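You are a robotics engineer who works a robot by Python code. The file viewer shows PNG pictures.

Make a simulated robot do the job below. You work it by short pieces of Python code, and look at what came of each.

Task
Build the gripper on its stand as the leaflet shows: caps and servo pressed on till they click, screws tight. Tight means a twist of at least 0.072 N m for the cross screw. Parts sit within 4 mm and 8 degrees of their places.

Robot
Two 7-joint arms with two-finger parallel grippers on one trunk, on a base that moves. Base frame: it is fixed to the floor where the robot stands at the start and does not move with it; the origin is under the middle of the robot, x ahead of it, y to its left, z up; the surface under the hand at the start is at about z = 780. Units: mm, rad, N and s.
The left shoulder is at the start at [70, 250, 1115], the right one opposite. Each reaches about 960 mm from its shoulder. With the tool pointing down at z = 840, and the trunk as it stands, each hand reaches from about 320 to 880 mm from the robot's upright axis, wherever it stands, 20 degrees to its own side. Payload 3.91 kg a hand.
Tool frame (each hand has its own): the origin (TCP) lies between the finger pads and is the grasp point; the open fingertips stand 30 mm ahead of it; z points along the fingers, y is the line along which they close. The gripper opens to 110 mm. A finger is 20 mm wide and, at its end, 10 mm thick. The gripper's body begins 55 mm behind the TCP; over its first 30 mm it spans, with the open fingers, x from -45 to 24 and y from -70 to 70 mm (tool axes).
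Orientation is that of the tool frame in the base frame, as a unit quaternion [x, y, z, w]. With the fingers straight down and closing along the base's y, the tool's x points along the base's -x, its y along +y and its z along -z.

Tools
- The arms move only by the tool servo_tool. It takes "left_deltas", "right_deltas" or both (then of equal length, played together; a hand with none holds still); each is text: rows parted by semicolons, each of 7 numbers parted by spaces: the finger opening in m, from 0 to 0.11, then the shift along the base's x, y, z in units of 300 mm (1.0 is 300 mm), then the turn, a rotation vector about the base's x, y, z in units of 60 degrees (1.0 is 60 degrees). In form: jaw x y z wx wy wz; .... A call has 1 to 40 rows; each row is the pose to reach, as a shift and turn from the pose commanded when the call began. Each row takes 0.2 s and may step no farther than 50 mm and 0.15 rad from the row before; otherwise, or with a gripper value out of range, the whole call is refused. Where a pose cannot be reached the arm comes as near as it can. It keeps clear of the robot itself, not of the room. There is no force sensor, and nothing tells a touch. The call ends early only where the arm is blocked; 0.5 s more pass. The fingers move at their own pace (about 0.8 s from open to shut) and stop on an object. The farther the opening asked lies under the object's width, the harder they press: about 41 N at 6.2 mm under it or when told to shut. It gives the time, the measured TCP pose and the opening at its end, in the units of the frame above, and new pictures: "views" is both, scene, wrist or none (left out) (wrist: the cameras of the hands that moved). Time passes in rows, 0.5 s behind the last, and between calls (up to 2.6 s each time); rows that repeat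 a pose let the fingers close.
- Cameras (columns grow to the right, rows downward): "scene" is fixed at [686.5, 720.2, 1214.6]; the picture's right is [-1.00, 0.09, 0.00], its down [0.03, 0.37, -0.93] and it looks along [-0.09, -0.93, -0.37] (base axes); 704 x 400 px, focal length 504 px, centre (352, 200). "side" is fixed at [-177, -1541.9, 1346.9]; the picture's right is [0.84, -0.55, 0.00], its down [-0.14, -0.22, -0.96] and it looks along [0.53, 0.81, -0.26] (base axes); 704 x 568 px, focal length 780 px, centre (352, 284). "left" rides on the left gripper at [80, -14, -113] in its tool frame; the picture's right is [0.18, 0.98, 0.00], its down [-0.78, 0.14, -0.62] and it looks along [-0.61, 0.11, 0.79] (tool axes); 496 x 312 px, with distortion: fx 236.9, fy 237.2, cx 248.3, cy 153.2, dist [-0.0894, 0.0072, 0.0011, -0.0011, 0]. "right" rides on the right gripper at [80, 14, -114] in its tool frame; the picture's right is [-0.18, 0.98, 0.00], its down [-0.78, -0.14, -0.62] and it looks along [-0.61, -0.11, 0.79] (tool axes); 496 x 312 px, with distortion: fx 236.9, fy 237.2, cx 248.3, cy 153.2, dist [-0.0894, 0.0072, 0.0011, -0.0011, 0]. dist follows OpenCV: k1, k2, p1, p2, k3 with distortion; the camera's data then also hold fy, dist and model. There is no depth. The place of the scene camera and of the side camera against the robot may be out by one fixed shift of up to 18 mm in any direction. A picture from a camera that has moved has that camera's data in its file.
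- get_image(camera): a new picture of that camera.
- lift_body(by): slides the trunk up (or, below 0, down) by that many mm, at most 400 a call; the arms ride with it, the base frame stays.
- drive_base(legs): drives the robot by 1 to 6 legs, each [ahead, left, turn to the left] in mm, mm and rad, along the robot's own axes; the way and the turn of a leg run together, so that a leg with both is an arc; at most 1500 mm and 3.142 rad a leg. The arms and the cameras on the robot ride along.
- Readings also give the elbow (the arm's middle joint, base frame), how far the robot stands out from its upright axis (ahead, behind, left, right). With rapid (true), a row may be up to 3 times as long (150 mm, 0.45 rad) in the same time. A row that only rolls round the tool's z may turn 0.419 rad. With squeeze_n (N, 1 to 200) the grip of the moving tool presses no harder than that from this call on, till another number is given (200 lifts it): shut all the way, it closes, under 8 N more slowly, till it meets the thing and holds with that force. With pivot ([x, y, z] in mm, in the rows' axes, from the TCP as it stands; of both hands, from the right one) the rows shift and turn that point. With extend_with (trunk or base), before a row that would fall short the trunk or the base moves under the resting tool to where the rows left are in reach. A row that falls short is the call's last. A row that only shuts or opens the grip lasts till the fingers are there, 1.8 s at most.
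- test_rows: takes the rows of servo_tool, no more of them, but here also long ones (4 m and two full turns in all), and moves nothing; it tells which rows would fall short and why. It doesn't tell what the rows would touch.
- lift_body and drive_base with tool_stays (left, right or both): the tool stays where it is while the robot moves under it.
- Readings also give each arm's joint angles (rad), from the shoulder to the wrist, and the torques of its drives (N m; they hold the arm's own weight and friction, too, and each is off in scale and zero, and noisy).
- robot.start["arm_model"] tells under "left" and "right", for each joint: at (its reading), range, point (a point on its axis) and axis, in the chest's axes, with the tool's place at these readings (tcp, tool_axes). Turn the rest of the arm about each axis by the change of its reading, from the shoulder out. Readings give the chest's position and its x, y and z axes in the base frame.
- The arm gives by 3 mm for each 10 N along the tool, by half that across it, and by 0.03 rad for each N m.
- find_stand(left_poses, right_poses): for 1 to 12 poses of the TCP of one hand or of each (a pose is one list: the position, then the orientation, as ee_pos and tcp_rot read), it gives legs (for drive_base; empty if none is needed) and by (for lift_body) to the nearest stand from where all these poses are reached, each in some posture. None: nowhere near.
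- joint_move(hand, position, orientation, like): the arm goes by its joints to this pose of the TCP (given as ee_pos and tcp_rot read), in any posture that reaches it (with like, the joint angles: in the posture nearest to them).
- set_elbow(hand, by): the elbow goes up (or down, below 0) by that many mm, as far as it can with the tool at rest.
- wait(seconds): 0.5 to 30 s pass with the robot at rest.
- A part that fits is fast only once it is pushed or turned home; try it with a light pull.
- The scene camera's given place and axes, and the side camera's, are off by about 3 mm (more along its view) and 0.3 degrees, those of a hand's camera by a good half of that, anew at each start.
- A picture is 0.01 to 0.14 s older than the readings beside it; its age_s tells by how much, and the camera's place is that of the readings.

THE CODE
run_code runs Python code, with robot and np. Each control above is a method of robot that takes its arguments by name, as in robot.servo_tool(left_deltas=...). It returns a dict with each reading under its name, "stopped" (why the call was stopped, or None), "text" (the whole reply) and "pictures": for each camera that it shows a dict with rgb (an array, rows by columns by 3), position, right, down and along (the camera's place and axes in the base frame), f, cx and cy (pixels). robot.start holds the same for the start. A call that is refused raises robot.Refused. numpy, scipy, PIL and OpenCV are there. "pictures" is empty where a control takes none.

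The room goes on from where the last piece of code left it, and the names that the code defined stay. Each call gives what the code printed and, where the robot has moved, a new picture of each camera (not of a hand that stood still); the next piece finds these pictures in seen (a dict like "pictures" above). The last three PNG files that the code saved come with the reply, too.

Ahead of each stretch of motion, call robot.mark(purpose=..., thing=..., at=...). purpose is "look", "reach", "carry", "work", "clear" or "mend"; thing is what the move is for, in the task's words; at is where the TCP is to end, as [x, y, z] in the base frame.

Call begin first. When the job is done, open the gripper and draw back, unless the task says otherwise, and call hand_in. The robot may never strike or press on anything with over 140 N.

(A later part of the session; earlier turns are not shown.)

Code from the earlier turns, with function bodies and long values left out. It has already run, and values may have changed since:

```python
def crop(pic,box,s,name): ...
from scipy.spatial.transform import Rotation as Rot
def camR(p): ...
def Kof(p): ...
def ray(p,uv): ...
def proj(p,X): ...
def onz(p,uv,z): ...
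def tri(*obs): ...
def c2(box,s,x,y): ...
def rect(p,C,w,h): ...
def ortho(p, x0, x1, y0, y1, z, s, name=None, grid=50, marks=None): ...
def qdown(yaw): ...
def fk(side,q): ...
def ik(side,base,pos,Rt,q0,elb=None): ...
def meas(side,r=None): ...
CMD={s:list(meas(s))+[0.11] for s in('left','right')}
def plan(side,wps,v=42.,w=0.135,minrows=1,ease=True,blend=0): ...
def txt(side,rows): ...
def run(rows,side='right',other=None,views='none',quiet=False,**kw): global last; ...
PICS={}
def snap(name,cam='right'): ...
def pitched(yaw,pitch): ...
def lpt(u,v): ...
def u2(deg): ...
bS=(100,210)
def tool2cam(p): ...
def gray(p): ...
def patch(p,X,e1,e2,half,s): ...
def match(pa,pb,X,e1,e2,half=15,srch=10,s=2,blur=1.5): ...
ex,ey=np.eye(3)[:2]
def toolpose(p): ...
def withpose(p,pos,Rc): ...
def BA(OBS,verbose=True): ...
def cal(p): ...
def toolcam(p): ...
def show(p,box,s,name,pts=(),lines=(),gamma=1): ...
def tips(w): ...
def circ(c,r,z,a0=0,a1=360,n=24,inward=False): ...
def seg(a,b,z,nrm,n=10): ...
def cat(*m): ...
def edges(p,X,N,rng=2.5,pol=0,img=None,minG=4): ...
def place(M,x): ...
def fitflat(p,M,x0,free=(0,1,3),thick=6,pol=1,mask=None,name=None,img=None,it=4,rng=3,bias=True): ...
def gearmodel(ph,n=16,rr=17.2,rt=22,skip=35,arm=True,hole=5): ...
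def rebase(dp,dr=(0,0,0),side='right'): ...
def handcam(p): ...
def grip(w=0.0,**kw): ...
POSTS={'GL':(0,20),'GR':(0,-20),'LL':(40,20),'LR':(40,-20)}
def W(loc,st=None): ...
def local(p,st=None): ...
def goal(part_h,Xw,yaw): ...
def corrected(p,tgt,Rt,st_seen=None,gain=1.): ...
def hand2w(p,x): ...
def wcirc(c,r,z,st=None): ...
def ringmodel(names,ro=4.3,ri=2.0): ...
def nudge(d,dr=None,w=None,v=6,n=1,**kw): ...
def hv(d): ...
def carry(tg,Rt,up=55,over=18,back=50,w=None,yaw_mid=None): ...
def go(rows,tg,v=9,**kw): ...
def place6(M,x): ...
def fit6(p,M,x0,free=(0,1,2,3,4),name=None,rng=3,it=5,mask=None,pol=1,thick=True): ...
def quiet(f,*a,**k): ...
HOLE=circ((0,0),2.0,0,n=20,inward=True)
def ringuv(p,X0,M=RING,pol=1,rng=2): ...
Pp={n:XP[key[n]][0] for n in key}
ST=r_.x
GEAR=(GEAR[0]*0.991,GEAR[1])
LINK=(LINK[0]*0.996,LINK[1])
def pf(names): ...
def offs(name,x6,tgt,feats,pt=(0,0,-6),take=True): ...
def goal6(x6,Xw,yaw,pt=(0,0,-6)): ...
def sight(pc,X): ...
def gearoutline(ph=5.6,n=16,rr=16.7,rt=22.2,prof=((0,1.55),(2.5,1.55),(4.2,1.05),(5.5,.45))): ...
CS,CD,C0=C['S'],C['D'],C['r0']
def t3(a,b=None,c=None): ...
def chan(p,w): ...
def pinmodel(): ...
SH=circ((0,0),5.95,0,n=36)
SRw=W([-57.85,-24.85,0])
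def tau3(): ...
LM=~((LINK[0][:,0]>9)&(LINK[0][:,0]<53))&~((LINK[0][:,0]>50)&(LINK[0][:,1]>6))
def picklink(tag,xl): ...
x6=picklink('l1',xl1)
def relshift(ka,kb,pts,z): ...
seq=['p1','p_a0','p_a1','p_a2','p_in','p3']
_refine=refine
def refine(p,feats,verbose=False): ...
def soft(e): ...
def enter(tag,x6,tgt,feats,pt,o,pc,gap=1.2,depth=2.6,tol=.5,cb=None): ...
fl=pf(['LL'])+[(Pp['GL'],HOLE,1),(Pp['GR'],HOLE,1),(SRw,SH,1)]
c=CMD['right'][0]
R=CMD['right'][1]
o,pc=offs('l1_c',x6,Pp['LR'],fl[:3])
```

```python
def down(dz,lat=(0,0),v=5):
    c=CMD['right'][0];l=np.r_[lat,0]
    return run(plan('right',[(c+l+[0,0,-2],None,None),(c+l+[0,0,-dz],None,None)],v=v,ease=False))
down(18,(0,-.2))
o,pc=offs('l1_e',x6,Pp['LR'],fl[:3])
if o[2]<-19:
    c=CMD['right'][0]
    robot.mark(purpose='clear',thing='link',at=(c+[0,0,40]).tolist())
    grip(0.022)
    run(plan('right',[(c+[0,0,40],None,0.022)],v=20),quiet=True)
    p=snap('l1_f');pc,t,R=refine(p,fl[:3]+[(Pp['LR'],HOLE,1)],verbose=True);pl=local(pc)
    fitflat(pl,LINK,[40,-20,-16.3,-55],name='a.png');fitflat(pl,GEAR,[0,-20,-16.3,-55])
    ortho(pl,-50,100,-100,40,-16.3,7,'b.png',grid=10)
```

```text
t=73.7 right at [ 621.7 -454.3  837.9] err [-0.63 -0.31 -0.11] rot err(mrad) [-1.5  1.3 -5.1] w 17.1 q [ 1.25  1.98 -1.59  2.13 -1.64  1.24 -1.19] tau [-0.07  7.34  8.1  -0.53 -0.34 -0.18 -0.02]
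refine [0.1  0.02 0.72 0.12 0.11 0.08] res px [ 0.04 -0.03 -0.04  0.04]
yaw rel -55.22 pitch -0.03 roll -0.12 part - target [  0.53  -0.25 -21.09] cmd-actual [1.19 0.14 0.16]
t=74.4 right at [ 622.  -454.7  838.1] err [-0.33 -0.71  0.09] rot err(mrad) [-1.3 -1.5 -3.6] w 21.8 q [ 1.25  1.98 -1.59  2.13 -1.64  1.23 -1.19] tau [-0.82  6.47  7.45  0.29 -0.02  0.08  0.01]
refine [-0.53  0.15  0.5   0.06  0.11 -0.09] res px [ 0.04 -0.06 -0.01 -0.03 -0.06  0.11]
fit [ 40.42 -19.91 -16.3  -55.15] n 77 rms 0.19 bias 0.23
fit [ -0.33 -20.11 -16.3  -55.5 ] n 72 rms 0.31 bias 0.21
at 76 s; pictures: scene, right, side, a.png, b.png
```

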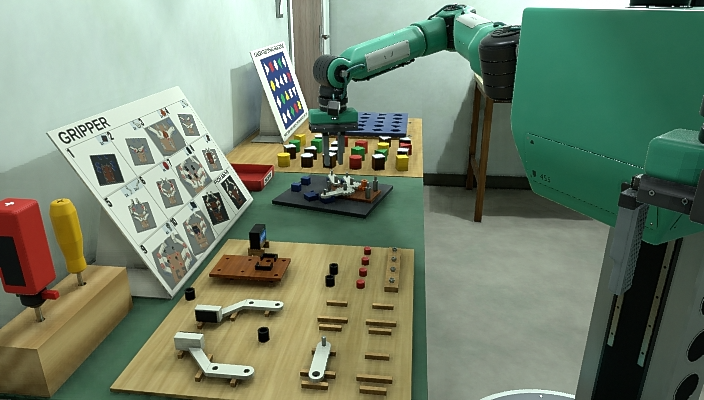

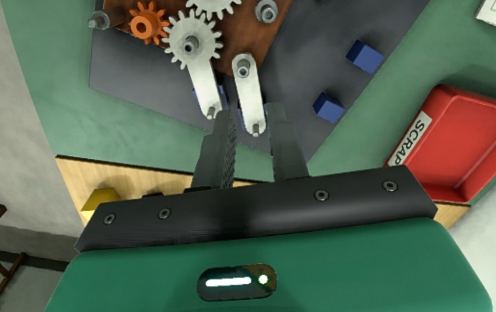

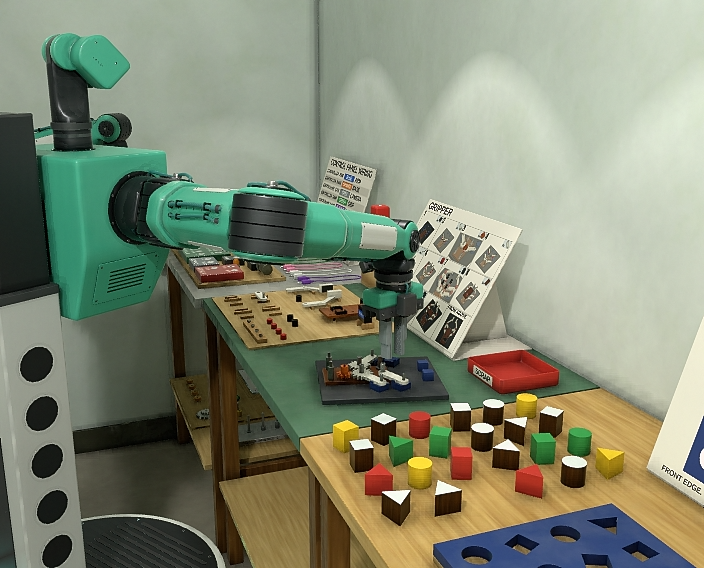

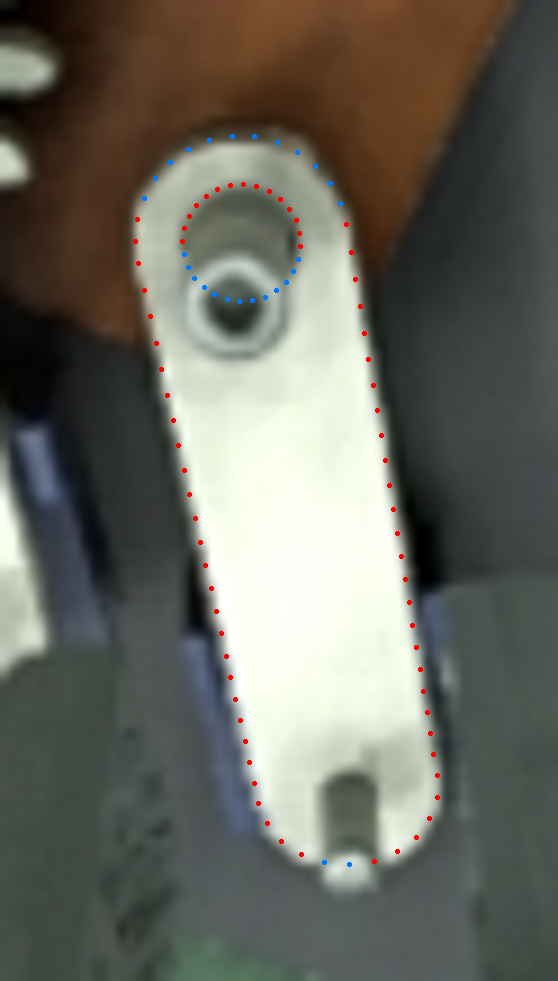

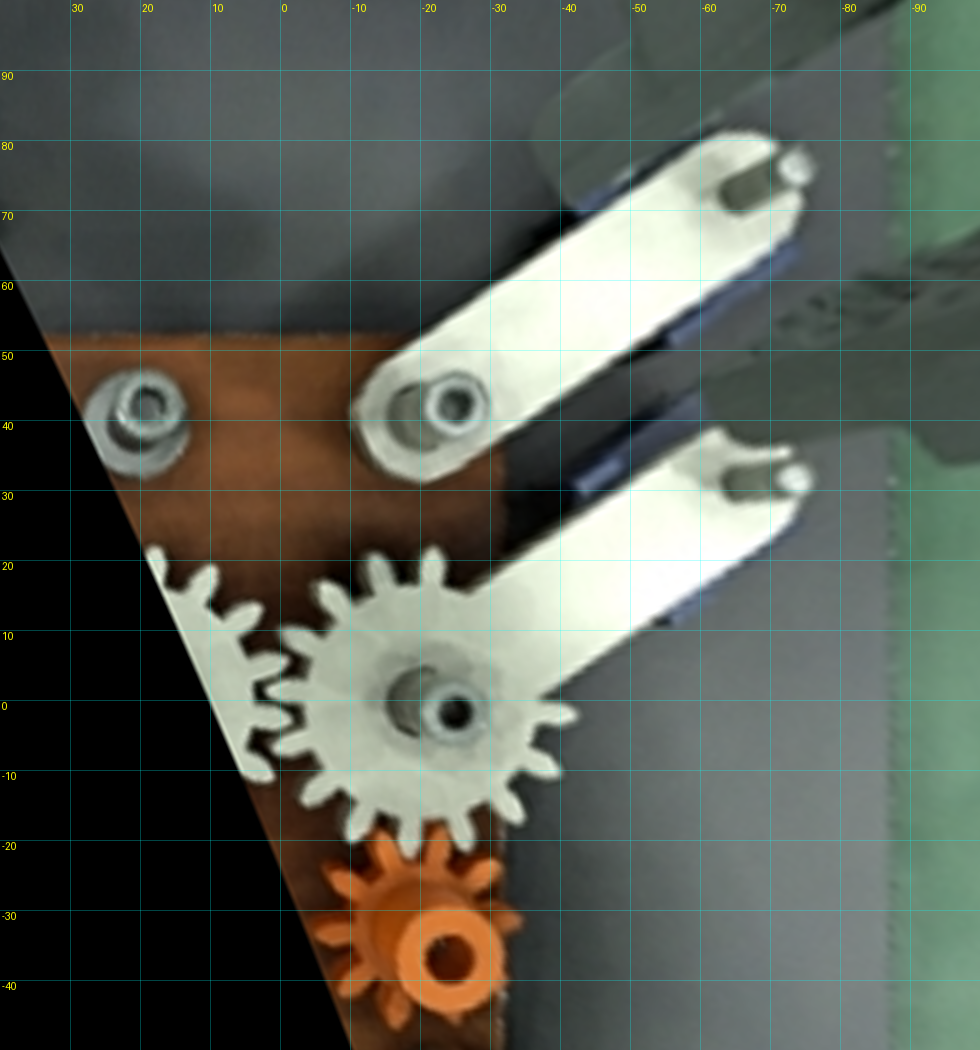

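```python
xl2=np.array([*onz(CS,c2(bS,4,864,655),800.3),-102.3]);print(xl2)
h=xl2[:3]+24*u2(xl2[3]);h[2]=858
robot.mark(purpose='reach',thing='second link',at=[h[0],h[1],826])
c=CMD['right'][0]
run(plan('right',[(c+[3,40,6],None,.026),(h+[-5,-50,20],qdown(-101),.03),(h+[1.2,0,-1],qdown(xl2[3]+.2),.03)],blend=.7))
p=snap('l2h');xl2=fitflat(cal(p),LINK,xl2,name='b.png')
x6=picklink('l2',xl2)
```

```text
[ 683.55  224.59  800.3  -102.3 ]
t=80.4 right at [678.4 201.8 856.9] err [-1.23  0.66 -0.1 ] rot err(mrad) [-5.9 -2.2  1.4] w 30.2 q [ 1.38  0.29 -1.48  1.63 -1.76  1.62  0.31] tau [25.27 -0.27  9.4   1.57 -0.04 -0.08  0.01]
fit [ 683.44  224.18  800.3  -102.4 ] n 77 rms 0.16 bias 0.18
t=81.7 right at [679.5 200.2 825.5] err [-0.28 -0.04 -0.57] rot err(mrad) [ 0.1 -1.3 -3.9] w 25.9 q [ 1.34  0.3  -1.5   1.62 -1.8   1.57  0.31] tau [25.2  -1.19  9.01  1.54 -0.08 -0.09 -0.08]
fit [-24.25  -0.38 -25.94   0.31] n 76 rms 0.21 bias 0.18
t=82.3 right at [679.8 200.5 825.6] err [ 0.02  0.26 -0.47] rot err(mrad) [-4.   0.6 -5.5] w 16.9 q [ 1.34  0.29 -1.5   1.61 -1.8   1.58  0.31] tau [26.32 -0.93  9.36  1.63  0.02  0.04 -0.04]
z read -25.26 scale -25.94
fit [-24.23   0.8  -25.6   -0.06] n 35 rms 0.27 bias 0.12
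at 82 s; pictures: scene, right, side, b.png, a.png
```

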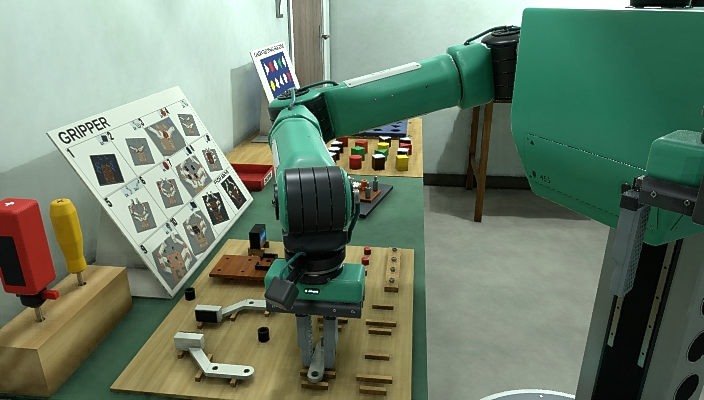

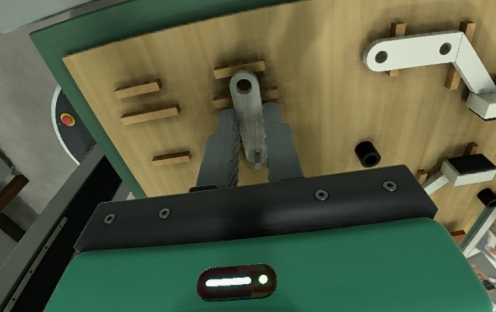

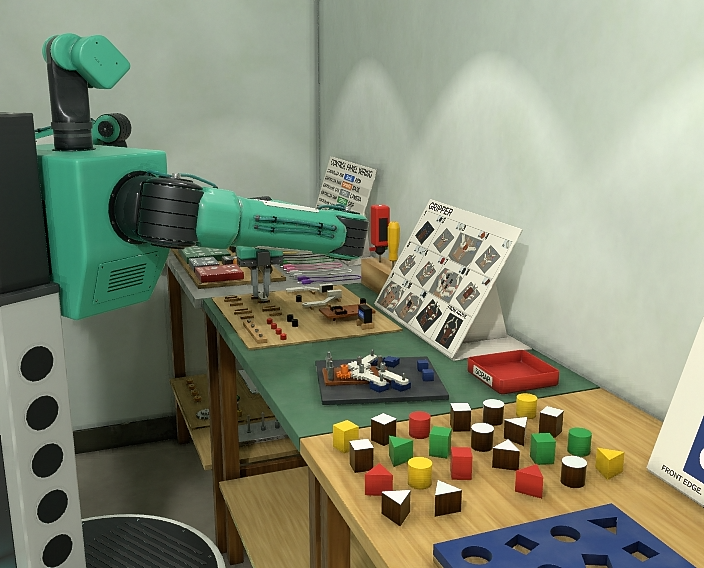

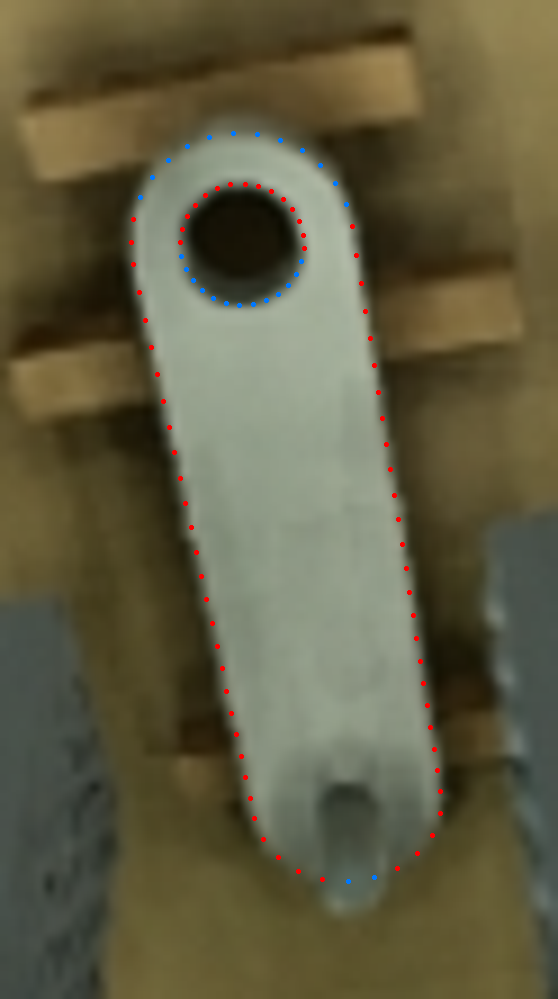

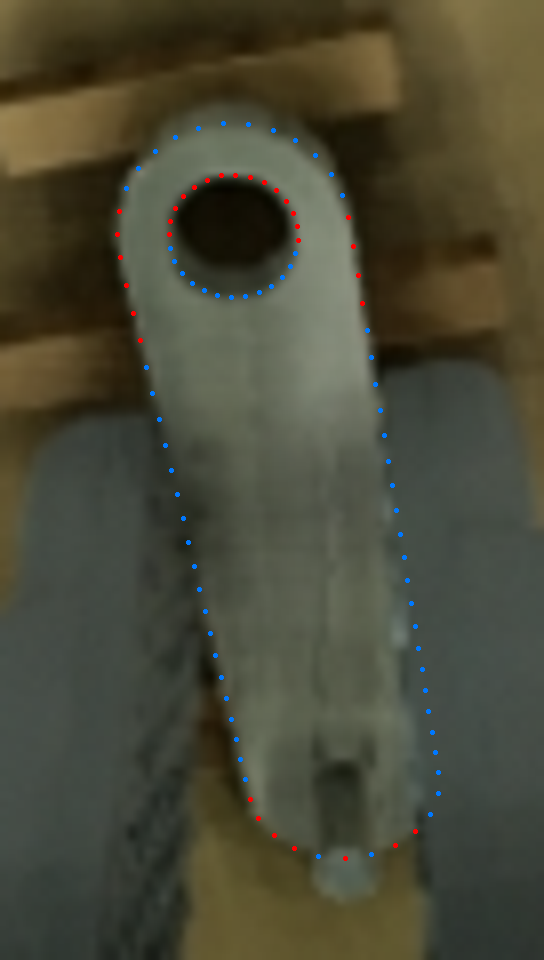

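```python
tg,Rt=goal6(x6,Pp['LL']+[0,0,7],ST[3]+55.1)
robot.mark(purpose='carry',thing='second link',at=(tg-[0,0,28]).tolist())
rows=carry(tg+[.8,.3,0],Rt,up=55,over=16,back=30)
print(robot.test_rows(right_deltas=txt('right',rows))['text'])
go(rows,tg+[.8,.3,0],v=6)
p=snap('l2s');x=fitflat(handcam(p),LINK,x6[:4],mask=LM);x6[:4]=.5*(x6[:4]+x)
fl=[(Pp[n],HOLE,1) for n in('GL','GR','LR')]
o,pc=offs('l2s',x6,Pp['LL'],fl,take=False)
o,pc=enter('l2',x6,Pp['LL'],fl,(0,0,-6),o,pc)
show(pc,(130,0,370,175),5,'a.png',lines=[wcirc(POSTS[n],4.4,0) for n in POSTS],gamma=.8)
```

```text
every row is in reach
t=88.2 right at [ 658.  -383.4  865.5] err [-0.58 -0.76 -0.18] rot err(mrad) [ 1.5  2.4 -8.7] w 16.8 q [ 1.32  1.81 -1.52  2.17 -1.63  1.38 -2.92] tau [ 3.45  5.56  8.18  0.21  0.   -0.01 -0.04]
fit [-24.2    0.77 -25.6    0.12] n 34 rms 0.21 bias 0.14
refine [-0.48 -0.31 -0.52  0.05 -0.01 -0.31] res px [-0.05  0.04  0.04 -0.07]
yaw rel 54.71 pitch 0.00 roll 0.19 part - target [ 0.17 -0.47  6.53] cmd-actual [0.5  1.03 0.47]
refine [ 0.1  -0.69 -0.8  -0.11 -0.19  0.56] res px [-0.09 -0.07  0.06  0.05]
yaw rel 54.75 pitch 0.11 roll 0.17 part - target [-0.19 -0.58  0.79] cmd-actual [0.47 1.51 0.93]
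t=90.0 right at [ 657.6 -382.1  856.9] err [-0.7  -0.11 -0.06] rot err(mrad) [ 1.5  2.4 -6.7] w 16.8 q [ 1.31  1.81 -1.53  2.16 -1.64  1.35 -2.91] tau [ 3.8   5.26  8.14  0.2   0.03 -0.14  0.01]
refine [ 0.11 -0.72 -1.11 -0.06 -0.21  0.41] res px [-0.1  -0.05  0.07  0.03]
yaw rel 54.87 pitch 0.08 roll 0.21 part - target [-0.36  0.47 -2.46] cmd-actual [0.74 0.68 0.78]
at 90 s; pictures: scene, right, side, a.png
```

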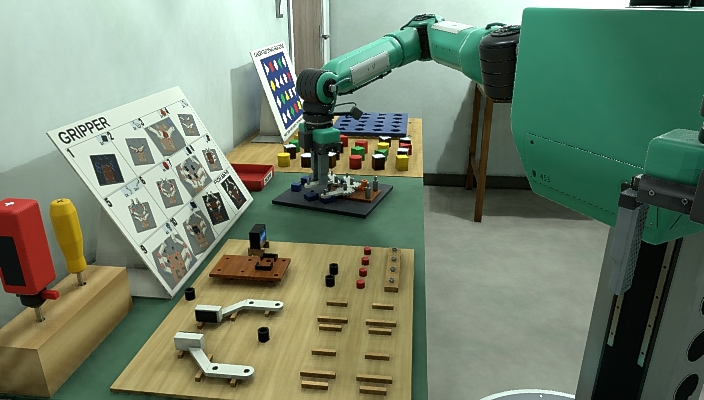

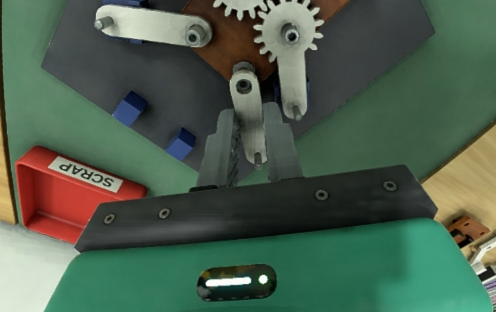

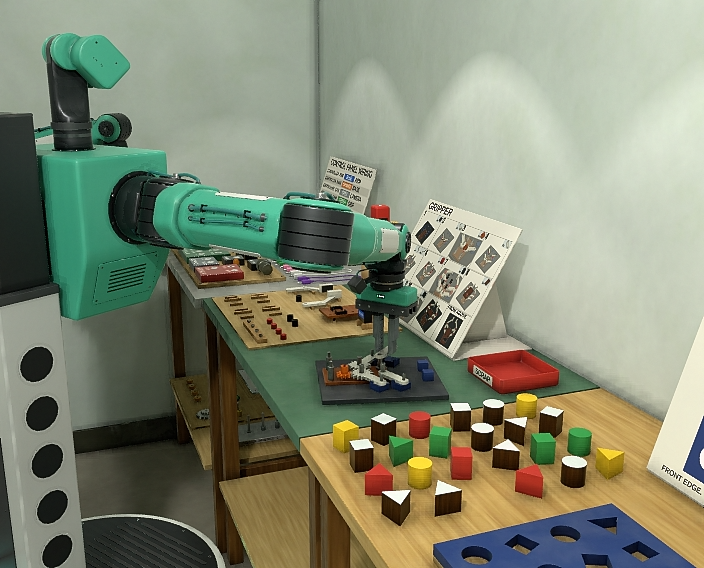

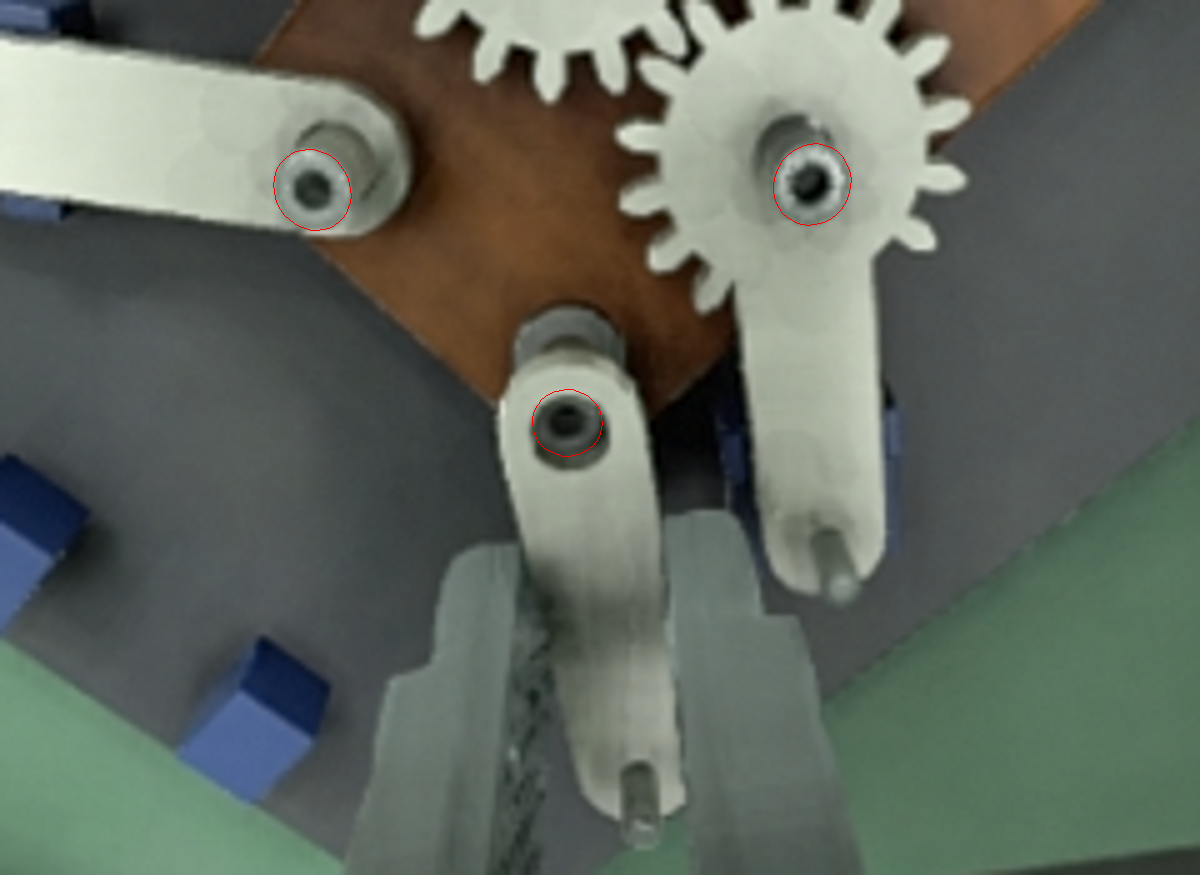

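```python
down(18.7,(.2,-.25))
o,pc=offs('l2_e',x6,Pp['LL'],fl)
if o[2]<-19:
    c=CMD['right'][0]
    robot.mark(purpose='clear',thing='second link',at=(c+[0,0,40]).tolist())
    grip(0.0215)
    run(plan('right',[(c+[0,0,40],None,0.0215)],v=20),quiet=True)
    p=snap('l2_f');pc,t,R=refine(p,fl+[(Pp['LL'],HOLE,1)],verbose=True);pl=local(pc)
    xLL=fitflat(pl,LINK,[40,20,-16.3,55],name='a.png');xGL=fitflat(pl,GEAR,[0,20,-16.3,55]);xLR=fitflat(pl,LINK,[40,-20,-16.3,-55])
    ortho(pl,-30,150,-90,100,-16.3,6,'b.png',grid=10)
```

```text
t=91.1 right at [ 657.2 -382.7  837.8] err [-1.3  -0.46 -0.46] rot err(mrad) [ 2.9  4.9 -8.7] w 16.8 q [ 1.28  1.8  -1.57  2.15 -1.67  1.3  -2.9 ] tau [ 4.36  6.15  8.32  0.57 -0.03 -0.03  0.02]
refine [-0.4   0.06 -0.24 -0.06 -0.06  0.38] res px [-0.01 -0.07  0.02  0.05]
yaw rel 54.76 pitch 0.12 roll 0.26 part - target [ -0.22   0.25 -21.2 ] cmd-actual [0.75 0.7  0.84]
t=91.7 right at [ 657.  -382.7  838.1] err [-1.5  -0.46 -0.16] rot err(mrad) [ 2.9  4.9 -0.4] w 21.2 q [ 1.28  1.8  -1.56  2.15 -1.67  1.3  -2.91] tau [ 3.92  5.58  7.99  0.56  0.01 -0.03 -0.02]
refine [-0.72 -0.19 -0.47 -0.04 -0.14  0.55] res px [-0.2  -0.21  0.11 -0.05  0.08  0.25]
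fit [ 39.91  20.27 -16.3   54.75] n 78 rms 0.14 bias 0.14
fit [ -0.05  20.06 -16.3   55.78] n 69 rms 0.23 bias 0.07
fit [ 40.35 -20.18 -16.3  -54.93] n 54 rms 0.32 bias -0.07
at 93 s; pictures: scene, right, side, a.png, b.png
```

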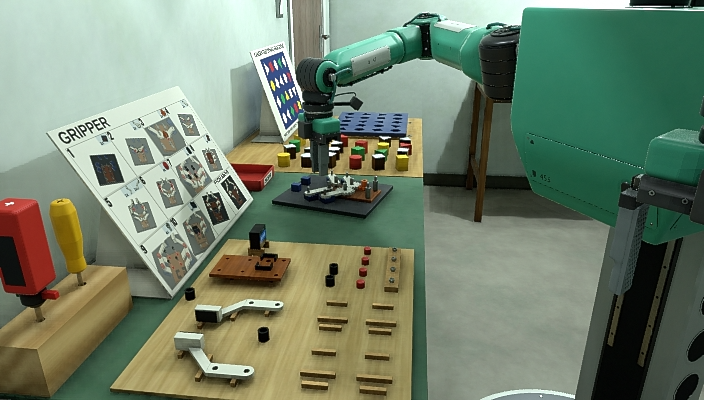

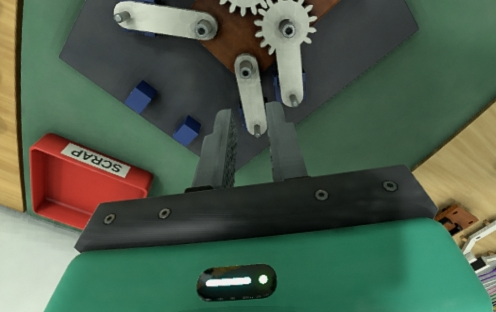

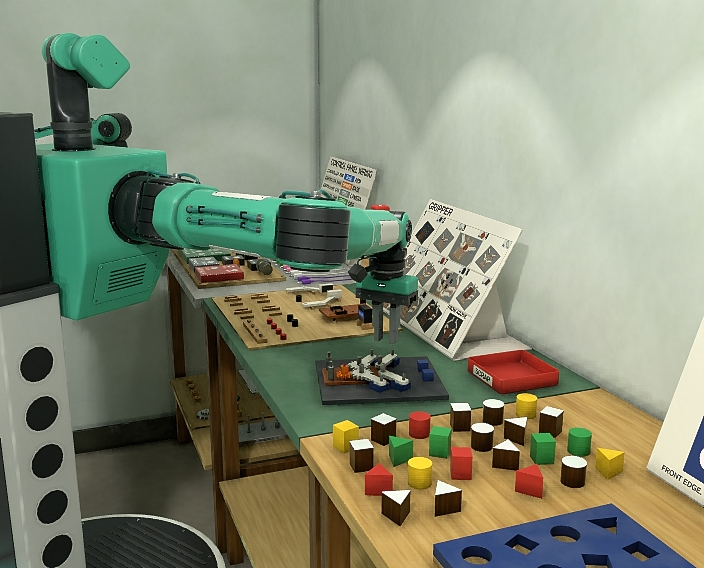

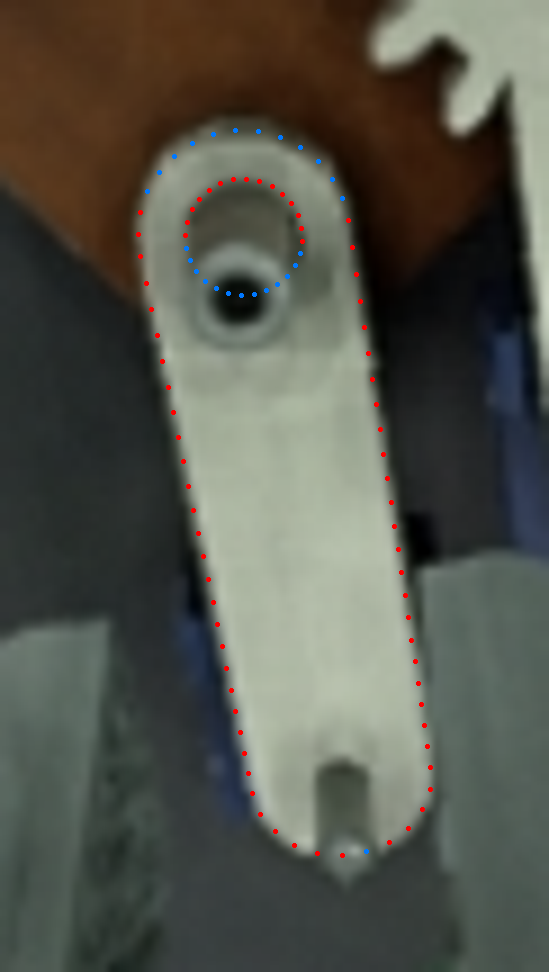

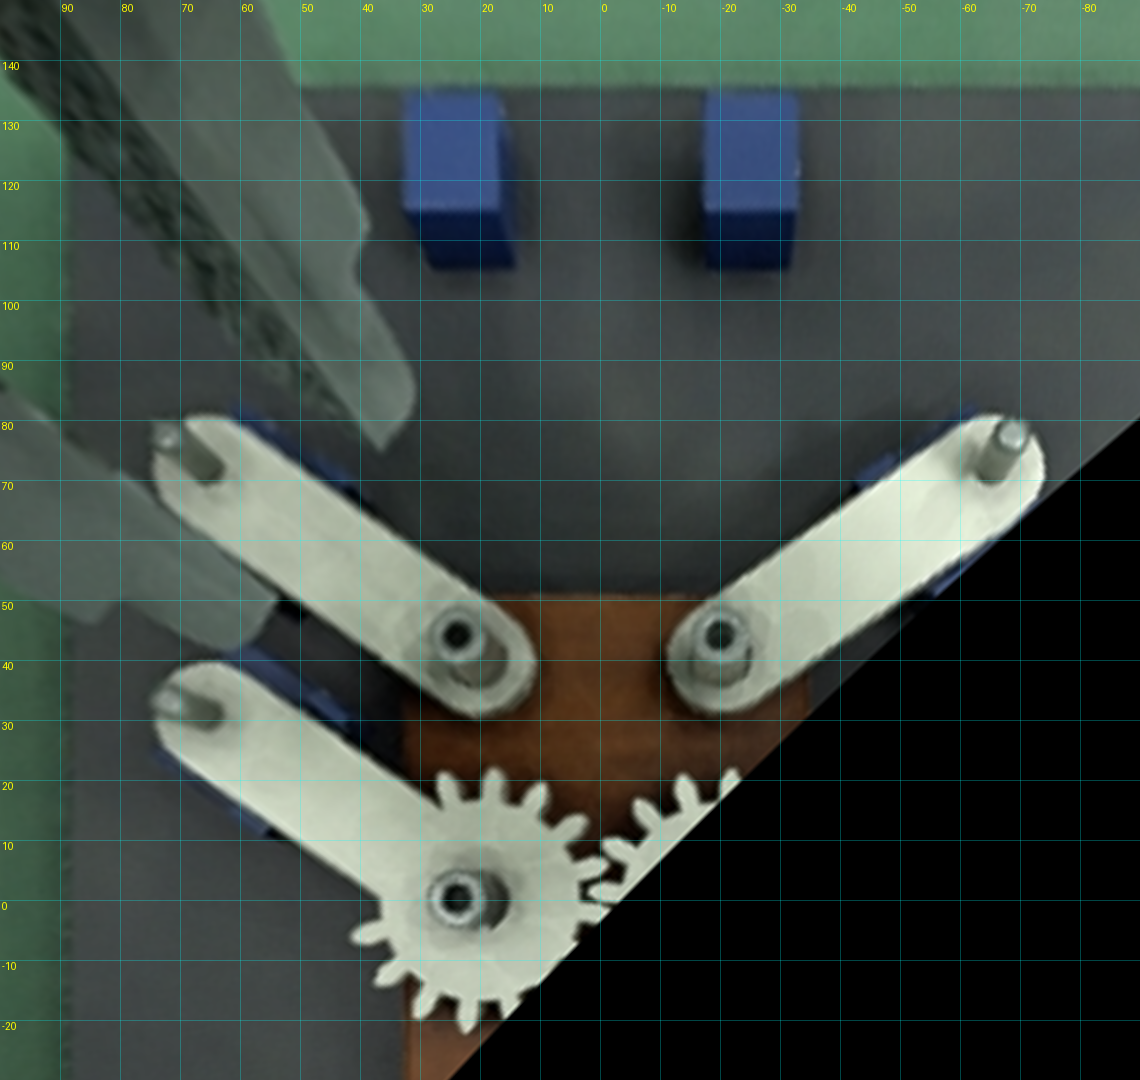

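```python
PINC=circ((0,0),2.3,0,n=20)
def pinxy(x,L=54.85): return x[:2]+L*u2(x[3])[:2]
pl=local(pc)
for nm,x in(('LR',xLR),('LL',xLL),('GL',xGL)):
    q=pinxy(x);print(nm,q)
show(pl,(95,0,150,45),12,'a.png',lines=[circ(pinxy(xLR),2.5,z,0,360.01,30)[0] for z in(-16.3,-1.3)])
xf2=np.array([*onz(CS,c2(bS,4,710,378),800.3),-12.3]);xf1=np.array([*onz(CS,c2(bS,4,588,643),800.3),-12.3]);print(xf1,xf2)
h=xf2[:3]+20*u2(xf2[3]);h[2]=866
robot.mark(purpose='reach',thing='right finger',at=[h[0],h[1],826])
c=CMD['right'][0]
run(plan('right',[(c+[5,40,8],None,.026),(h+[-15,-50,22],qdown(-10),.03),(h+[1,0,0],qdown(xf2[3]+.2),.03)],blend=.7))
p=snap('f2h');pc=cal(p)
def loc(p,x):
    Ri=Rot.from_euler('z',-x[3],degrees=True);return withpose(p,Ri.apply(p['position']-x[:3]),Ri*Rot.from_matrix(camR(p).T))
ortho(loc(pc,xf2),-20,125,-40,70,0,8,'b.png',grid=10)
```

```text
LR [ 71.87 -65.08]
LL [71.57 65.06]
GL [30.8  65.41]
[767.03 211.49 800.3  -12.3 ] [736.54  69.97 800.3  -12.3 ]
t=96.4 right at [757.   66.8 866.2] err [-0.08  1.09  0.2 ] rot err(mrad) [-2.2 -1.8 -1.3] w 29.0 q [ 1.39  0.62 -1.47  1.73 -1.72  1.59 -1.48] tau [24.44  1.37  9.51  1.42  0.05 -0.12 -0.07]
at 96 s; pictures: scene, right, side, a.png, b.png
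```

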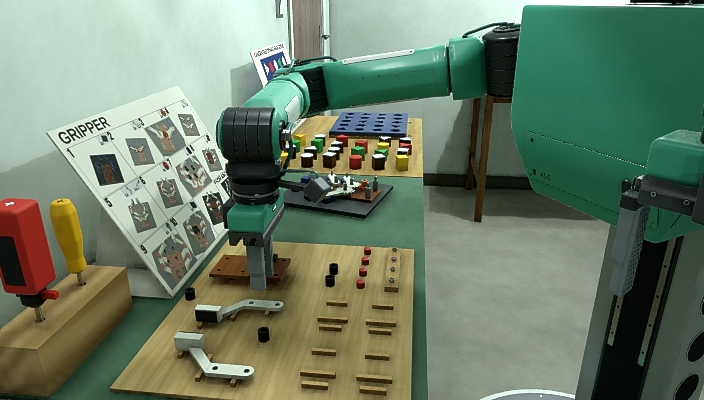

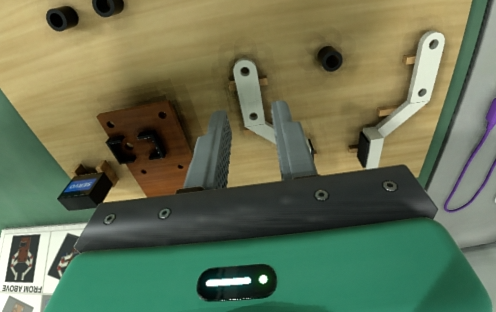

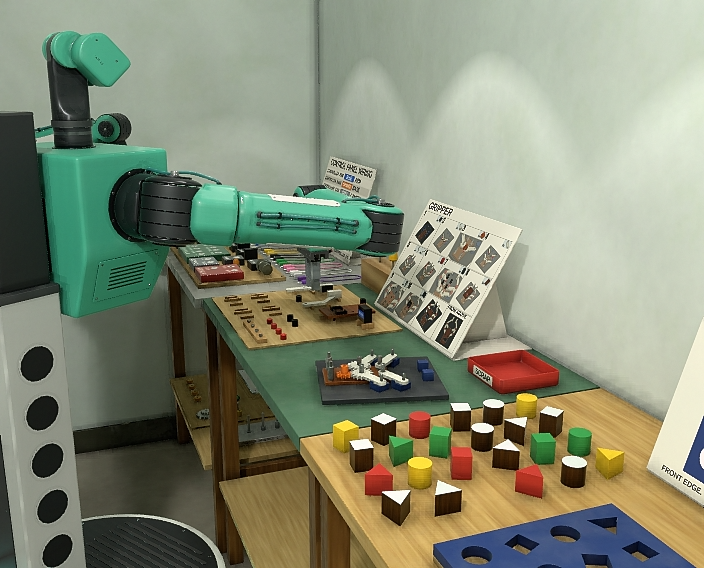

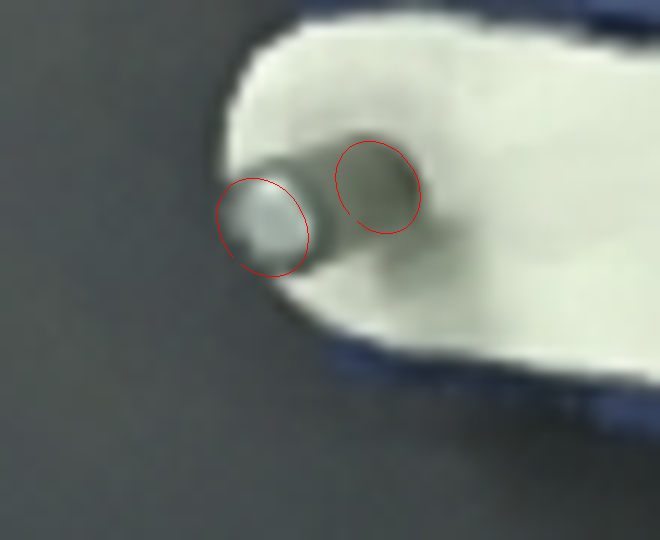

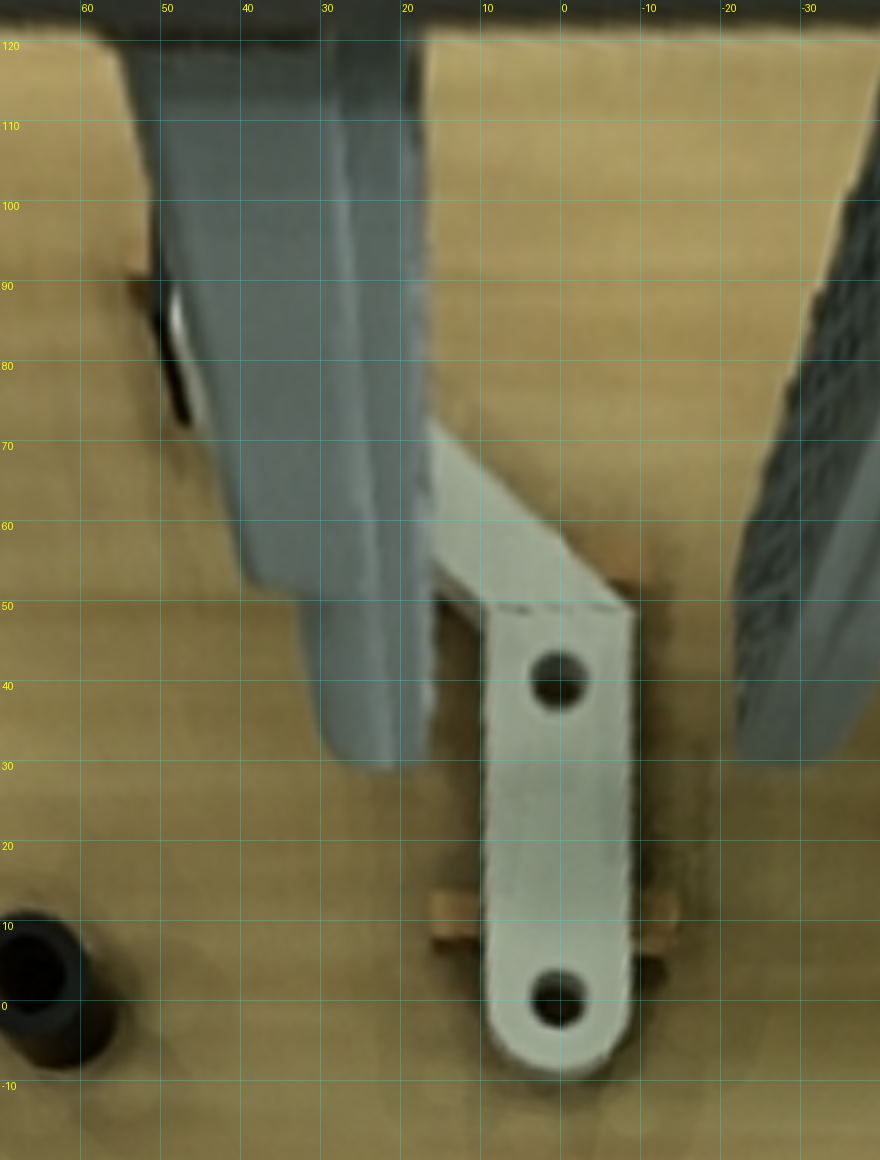

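```python
FING=cat(circ((0,0),3.6,0,n=24,inward=True),circ((40,0),3.6,0,n=24,inward=True),circ((0,0),9,0,90,270,16),seg((0,9),(46,9),0,(0,1),24),seg((0,-9),(46,-9),0,(0,-1),24))
FM=~((FING[0][:,0]>6)&(np.abs(FING[0][:,1])>8))
xf2=fitflat(pc,FING,xf2,name='b.png');fitflat(pc,FING,xf2,free=(0,1,2,3),thick=0)
def pickfing(tag,xl):
    g=xl[:3]+22*u2(xl[3])-.5*u2(xl[3]+90);g[2]=825.6
    cp,cR=corrected(PICS[tag+'h'],g,qdown(xl[3]),gain=.5);cp[2]=.5*(cp[2]+g[2])
    run(plan('right',[(cp+[0,0,16],cR,0.027),(cp,None,0.026)],v=14))
    p=snap(tag+'d');x=fitflat(handcam(p),FING,[-22,.4,-25.3,0],free=(0,1,2,3),thick=0);z1=toolpose(p)[0][2]
    assert abs(x[1]-.4)<2.5 and -27.5<x[2]<-23
    grip(0.0,squeeze_n=40)
    p=snap(tag+'c');z2=toolpose(p)[0][2];zr=xl[2]-(z1+z2)/2;z=.7*zr+.3*x[2];print('z read %.2f scale %.2f'%(zr,x[2]))
    x=fitflat(handcam(p),FING,[x[0],.4,z,0],mask=FM,name='a.png')
    return np.r_[x,0,0]
x6=pickfing('f2',xf2)
```

```text
fit [736.61  70.2  800.3  -12.37] n 77 rms 0.15 bias 0.12
fit [737.13  69.96 799.22 -12.28] n 112 rms 0.17 bias 0.11
t=97.9 right at [758.1  64.6 826.5] err [-0.81 -0.13  0.93] rot err(mrad) [ 1.3 -3.  -3. ] w 27.1 q [ 1.33  0.62 -1.5   1.71 -1.77  1.53 -1.49] tau [24.4   1.98  9.55  1.68 -0.07  0.01  0.04]
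fit [-22.5    0.78 -25.38   0.11] n 111 rms 0.29 bias 0.04
t=98.6 right at [758.1  64.2 826.7] err [-0.81 -0.53  1.13] rot err(mrad) [ 1.3 -3.  -1. ] w 17.2 q [ 1.33  0.62 -1.5   1.71 -1.77  1.53 -1.49] tau [24.92  1.6   9.68  1.28  0.02  0.02 -0.04]
z read -25.89 scale -25.38
fit [-22.23   0.67 -25.74  -0.45] n 36 rms 0.19 bias 0.16
at 99 s; pictures: scene, right, side, b.png, a.png
```

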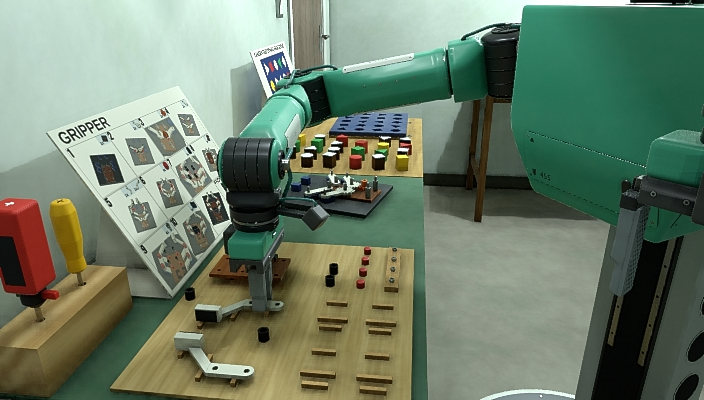

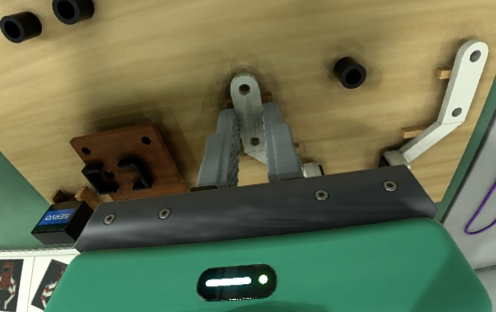

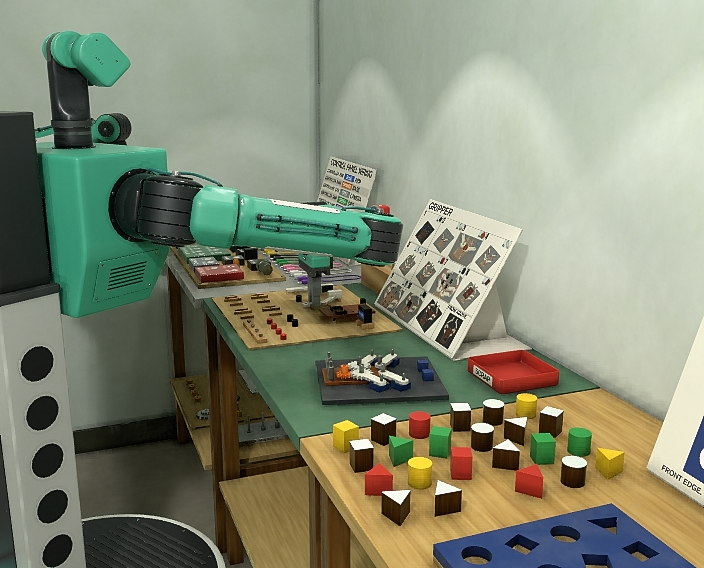

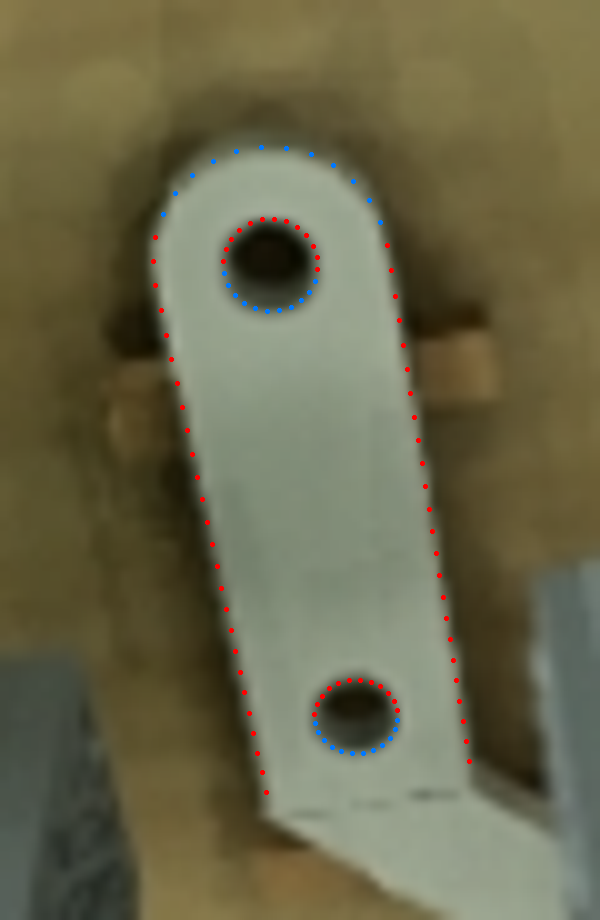

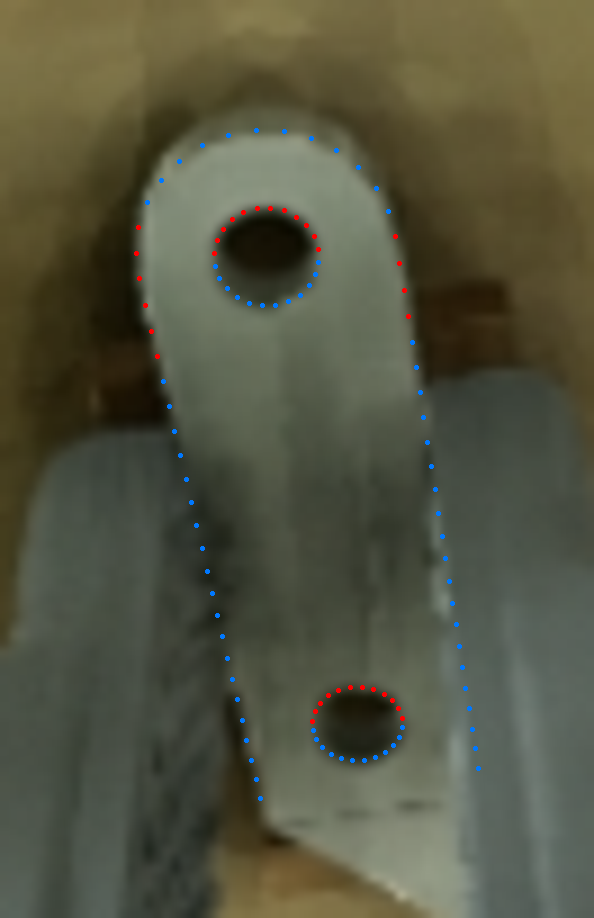

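```python
x=fitflat(handcam(PICS['f2c']),FING,x6[:4],mask=FM,thick=0);x6[3]=-.15;x6[:2]=.5*(x6[:2]+x[:2])
pA=np.array([30.8,-65.4]);pB=np.array([71.87,-65.08])
def pinstarget(pA,pB): return W([*(pA+pB)/2,-1.3]),ST[3]+np.degrees(np.arctan2(*(pB-pA)[::-1]))
TG,yw=pinstarget(pA,pB);PF=(20,0,-6)
tg,Rt=goal6(x6,TG+[0,0,7],yw+.2,pt=PF)
robot.mark(purpose='carry',thing='right finger',at=(tg-[0,0,21]).tolist())
go(carry(tg+[1.2,.3,0],Rt,up=64,over=16,back=30),tg+[1.2,.3,0],v=6)
p=snap('f2s');x=fit6(handcam(p),FING,x6,mask=FM,thick=False,free=(0,1,3));x=fit6(handcam(p),FING,x6,mask=FM,thick=False,free=(0,1,3,4))
fl=[(Pp[n],HOLE,1) for n in POSTS]
o,pc=offs('f2s',x6,TG,fl,pt=PF,take=False);pl=local(pc)
xGR=fitflat(pl,GEAR,[0,-20,-16.3,-55.5]);print(pinxy(xGR))
show(pc,(170,20,420,190),6,'a.png',lines=[wcirc(POSTS[n],4.4,0) for n in POSTS]+[wcirc(q,3,-1.3) for q in(pA,pB)],gamma=.8)
```

```text
fit [-22.04   0.61 -25.74  -0.23] n 71 rms 0.28 bias -0.02
t=103.3 right at [ 608.8 -476.6  864.8] err [-1.41 -0.69  0.31] rot err(mrad) [ 0.5  1.9 -2.4] w 17.0 q [ 1.32  2.05 -1.59  2.13 -1.6   1.31 -2.25] tau [-1.17  5.98  8.36  0.08 -0.03 -0.04 -0.02]
fit6 [-22.08   0.6  -25.74  -0.26   0.     0.  ] n 70 rms 0.31 bias 0.02
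fit6 [-22.07   0.6  -25.74  -0.25   0.01   0.  ] n 70 rms 0.32 bias 0.02
refine [-0.14  0.62  0.17 -0.28 -0.36  0.14] res px [-0.39 -0.11  0.12 -0.17  0.05  0.24  0.12  0.09]
yaw rel 0.52 pitch 0.06 roll 0.02 part - target [-0.38  0.24  7.14] cmd-actual [ 1.56  0.09 -0.14]
fit [ -0.35 -20.25 -16.3  -55.5 ] n 59 rms 0.23 bias 0.25
[ 30.72 -65.46]
at 103 s; pictures: scene, right, side, a.png
```

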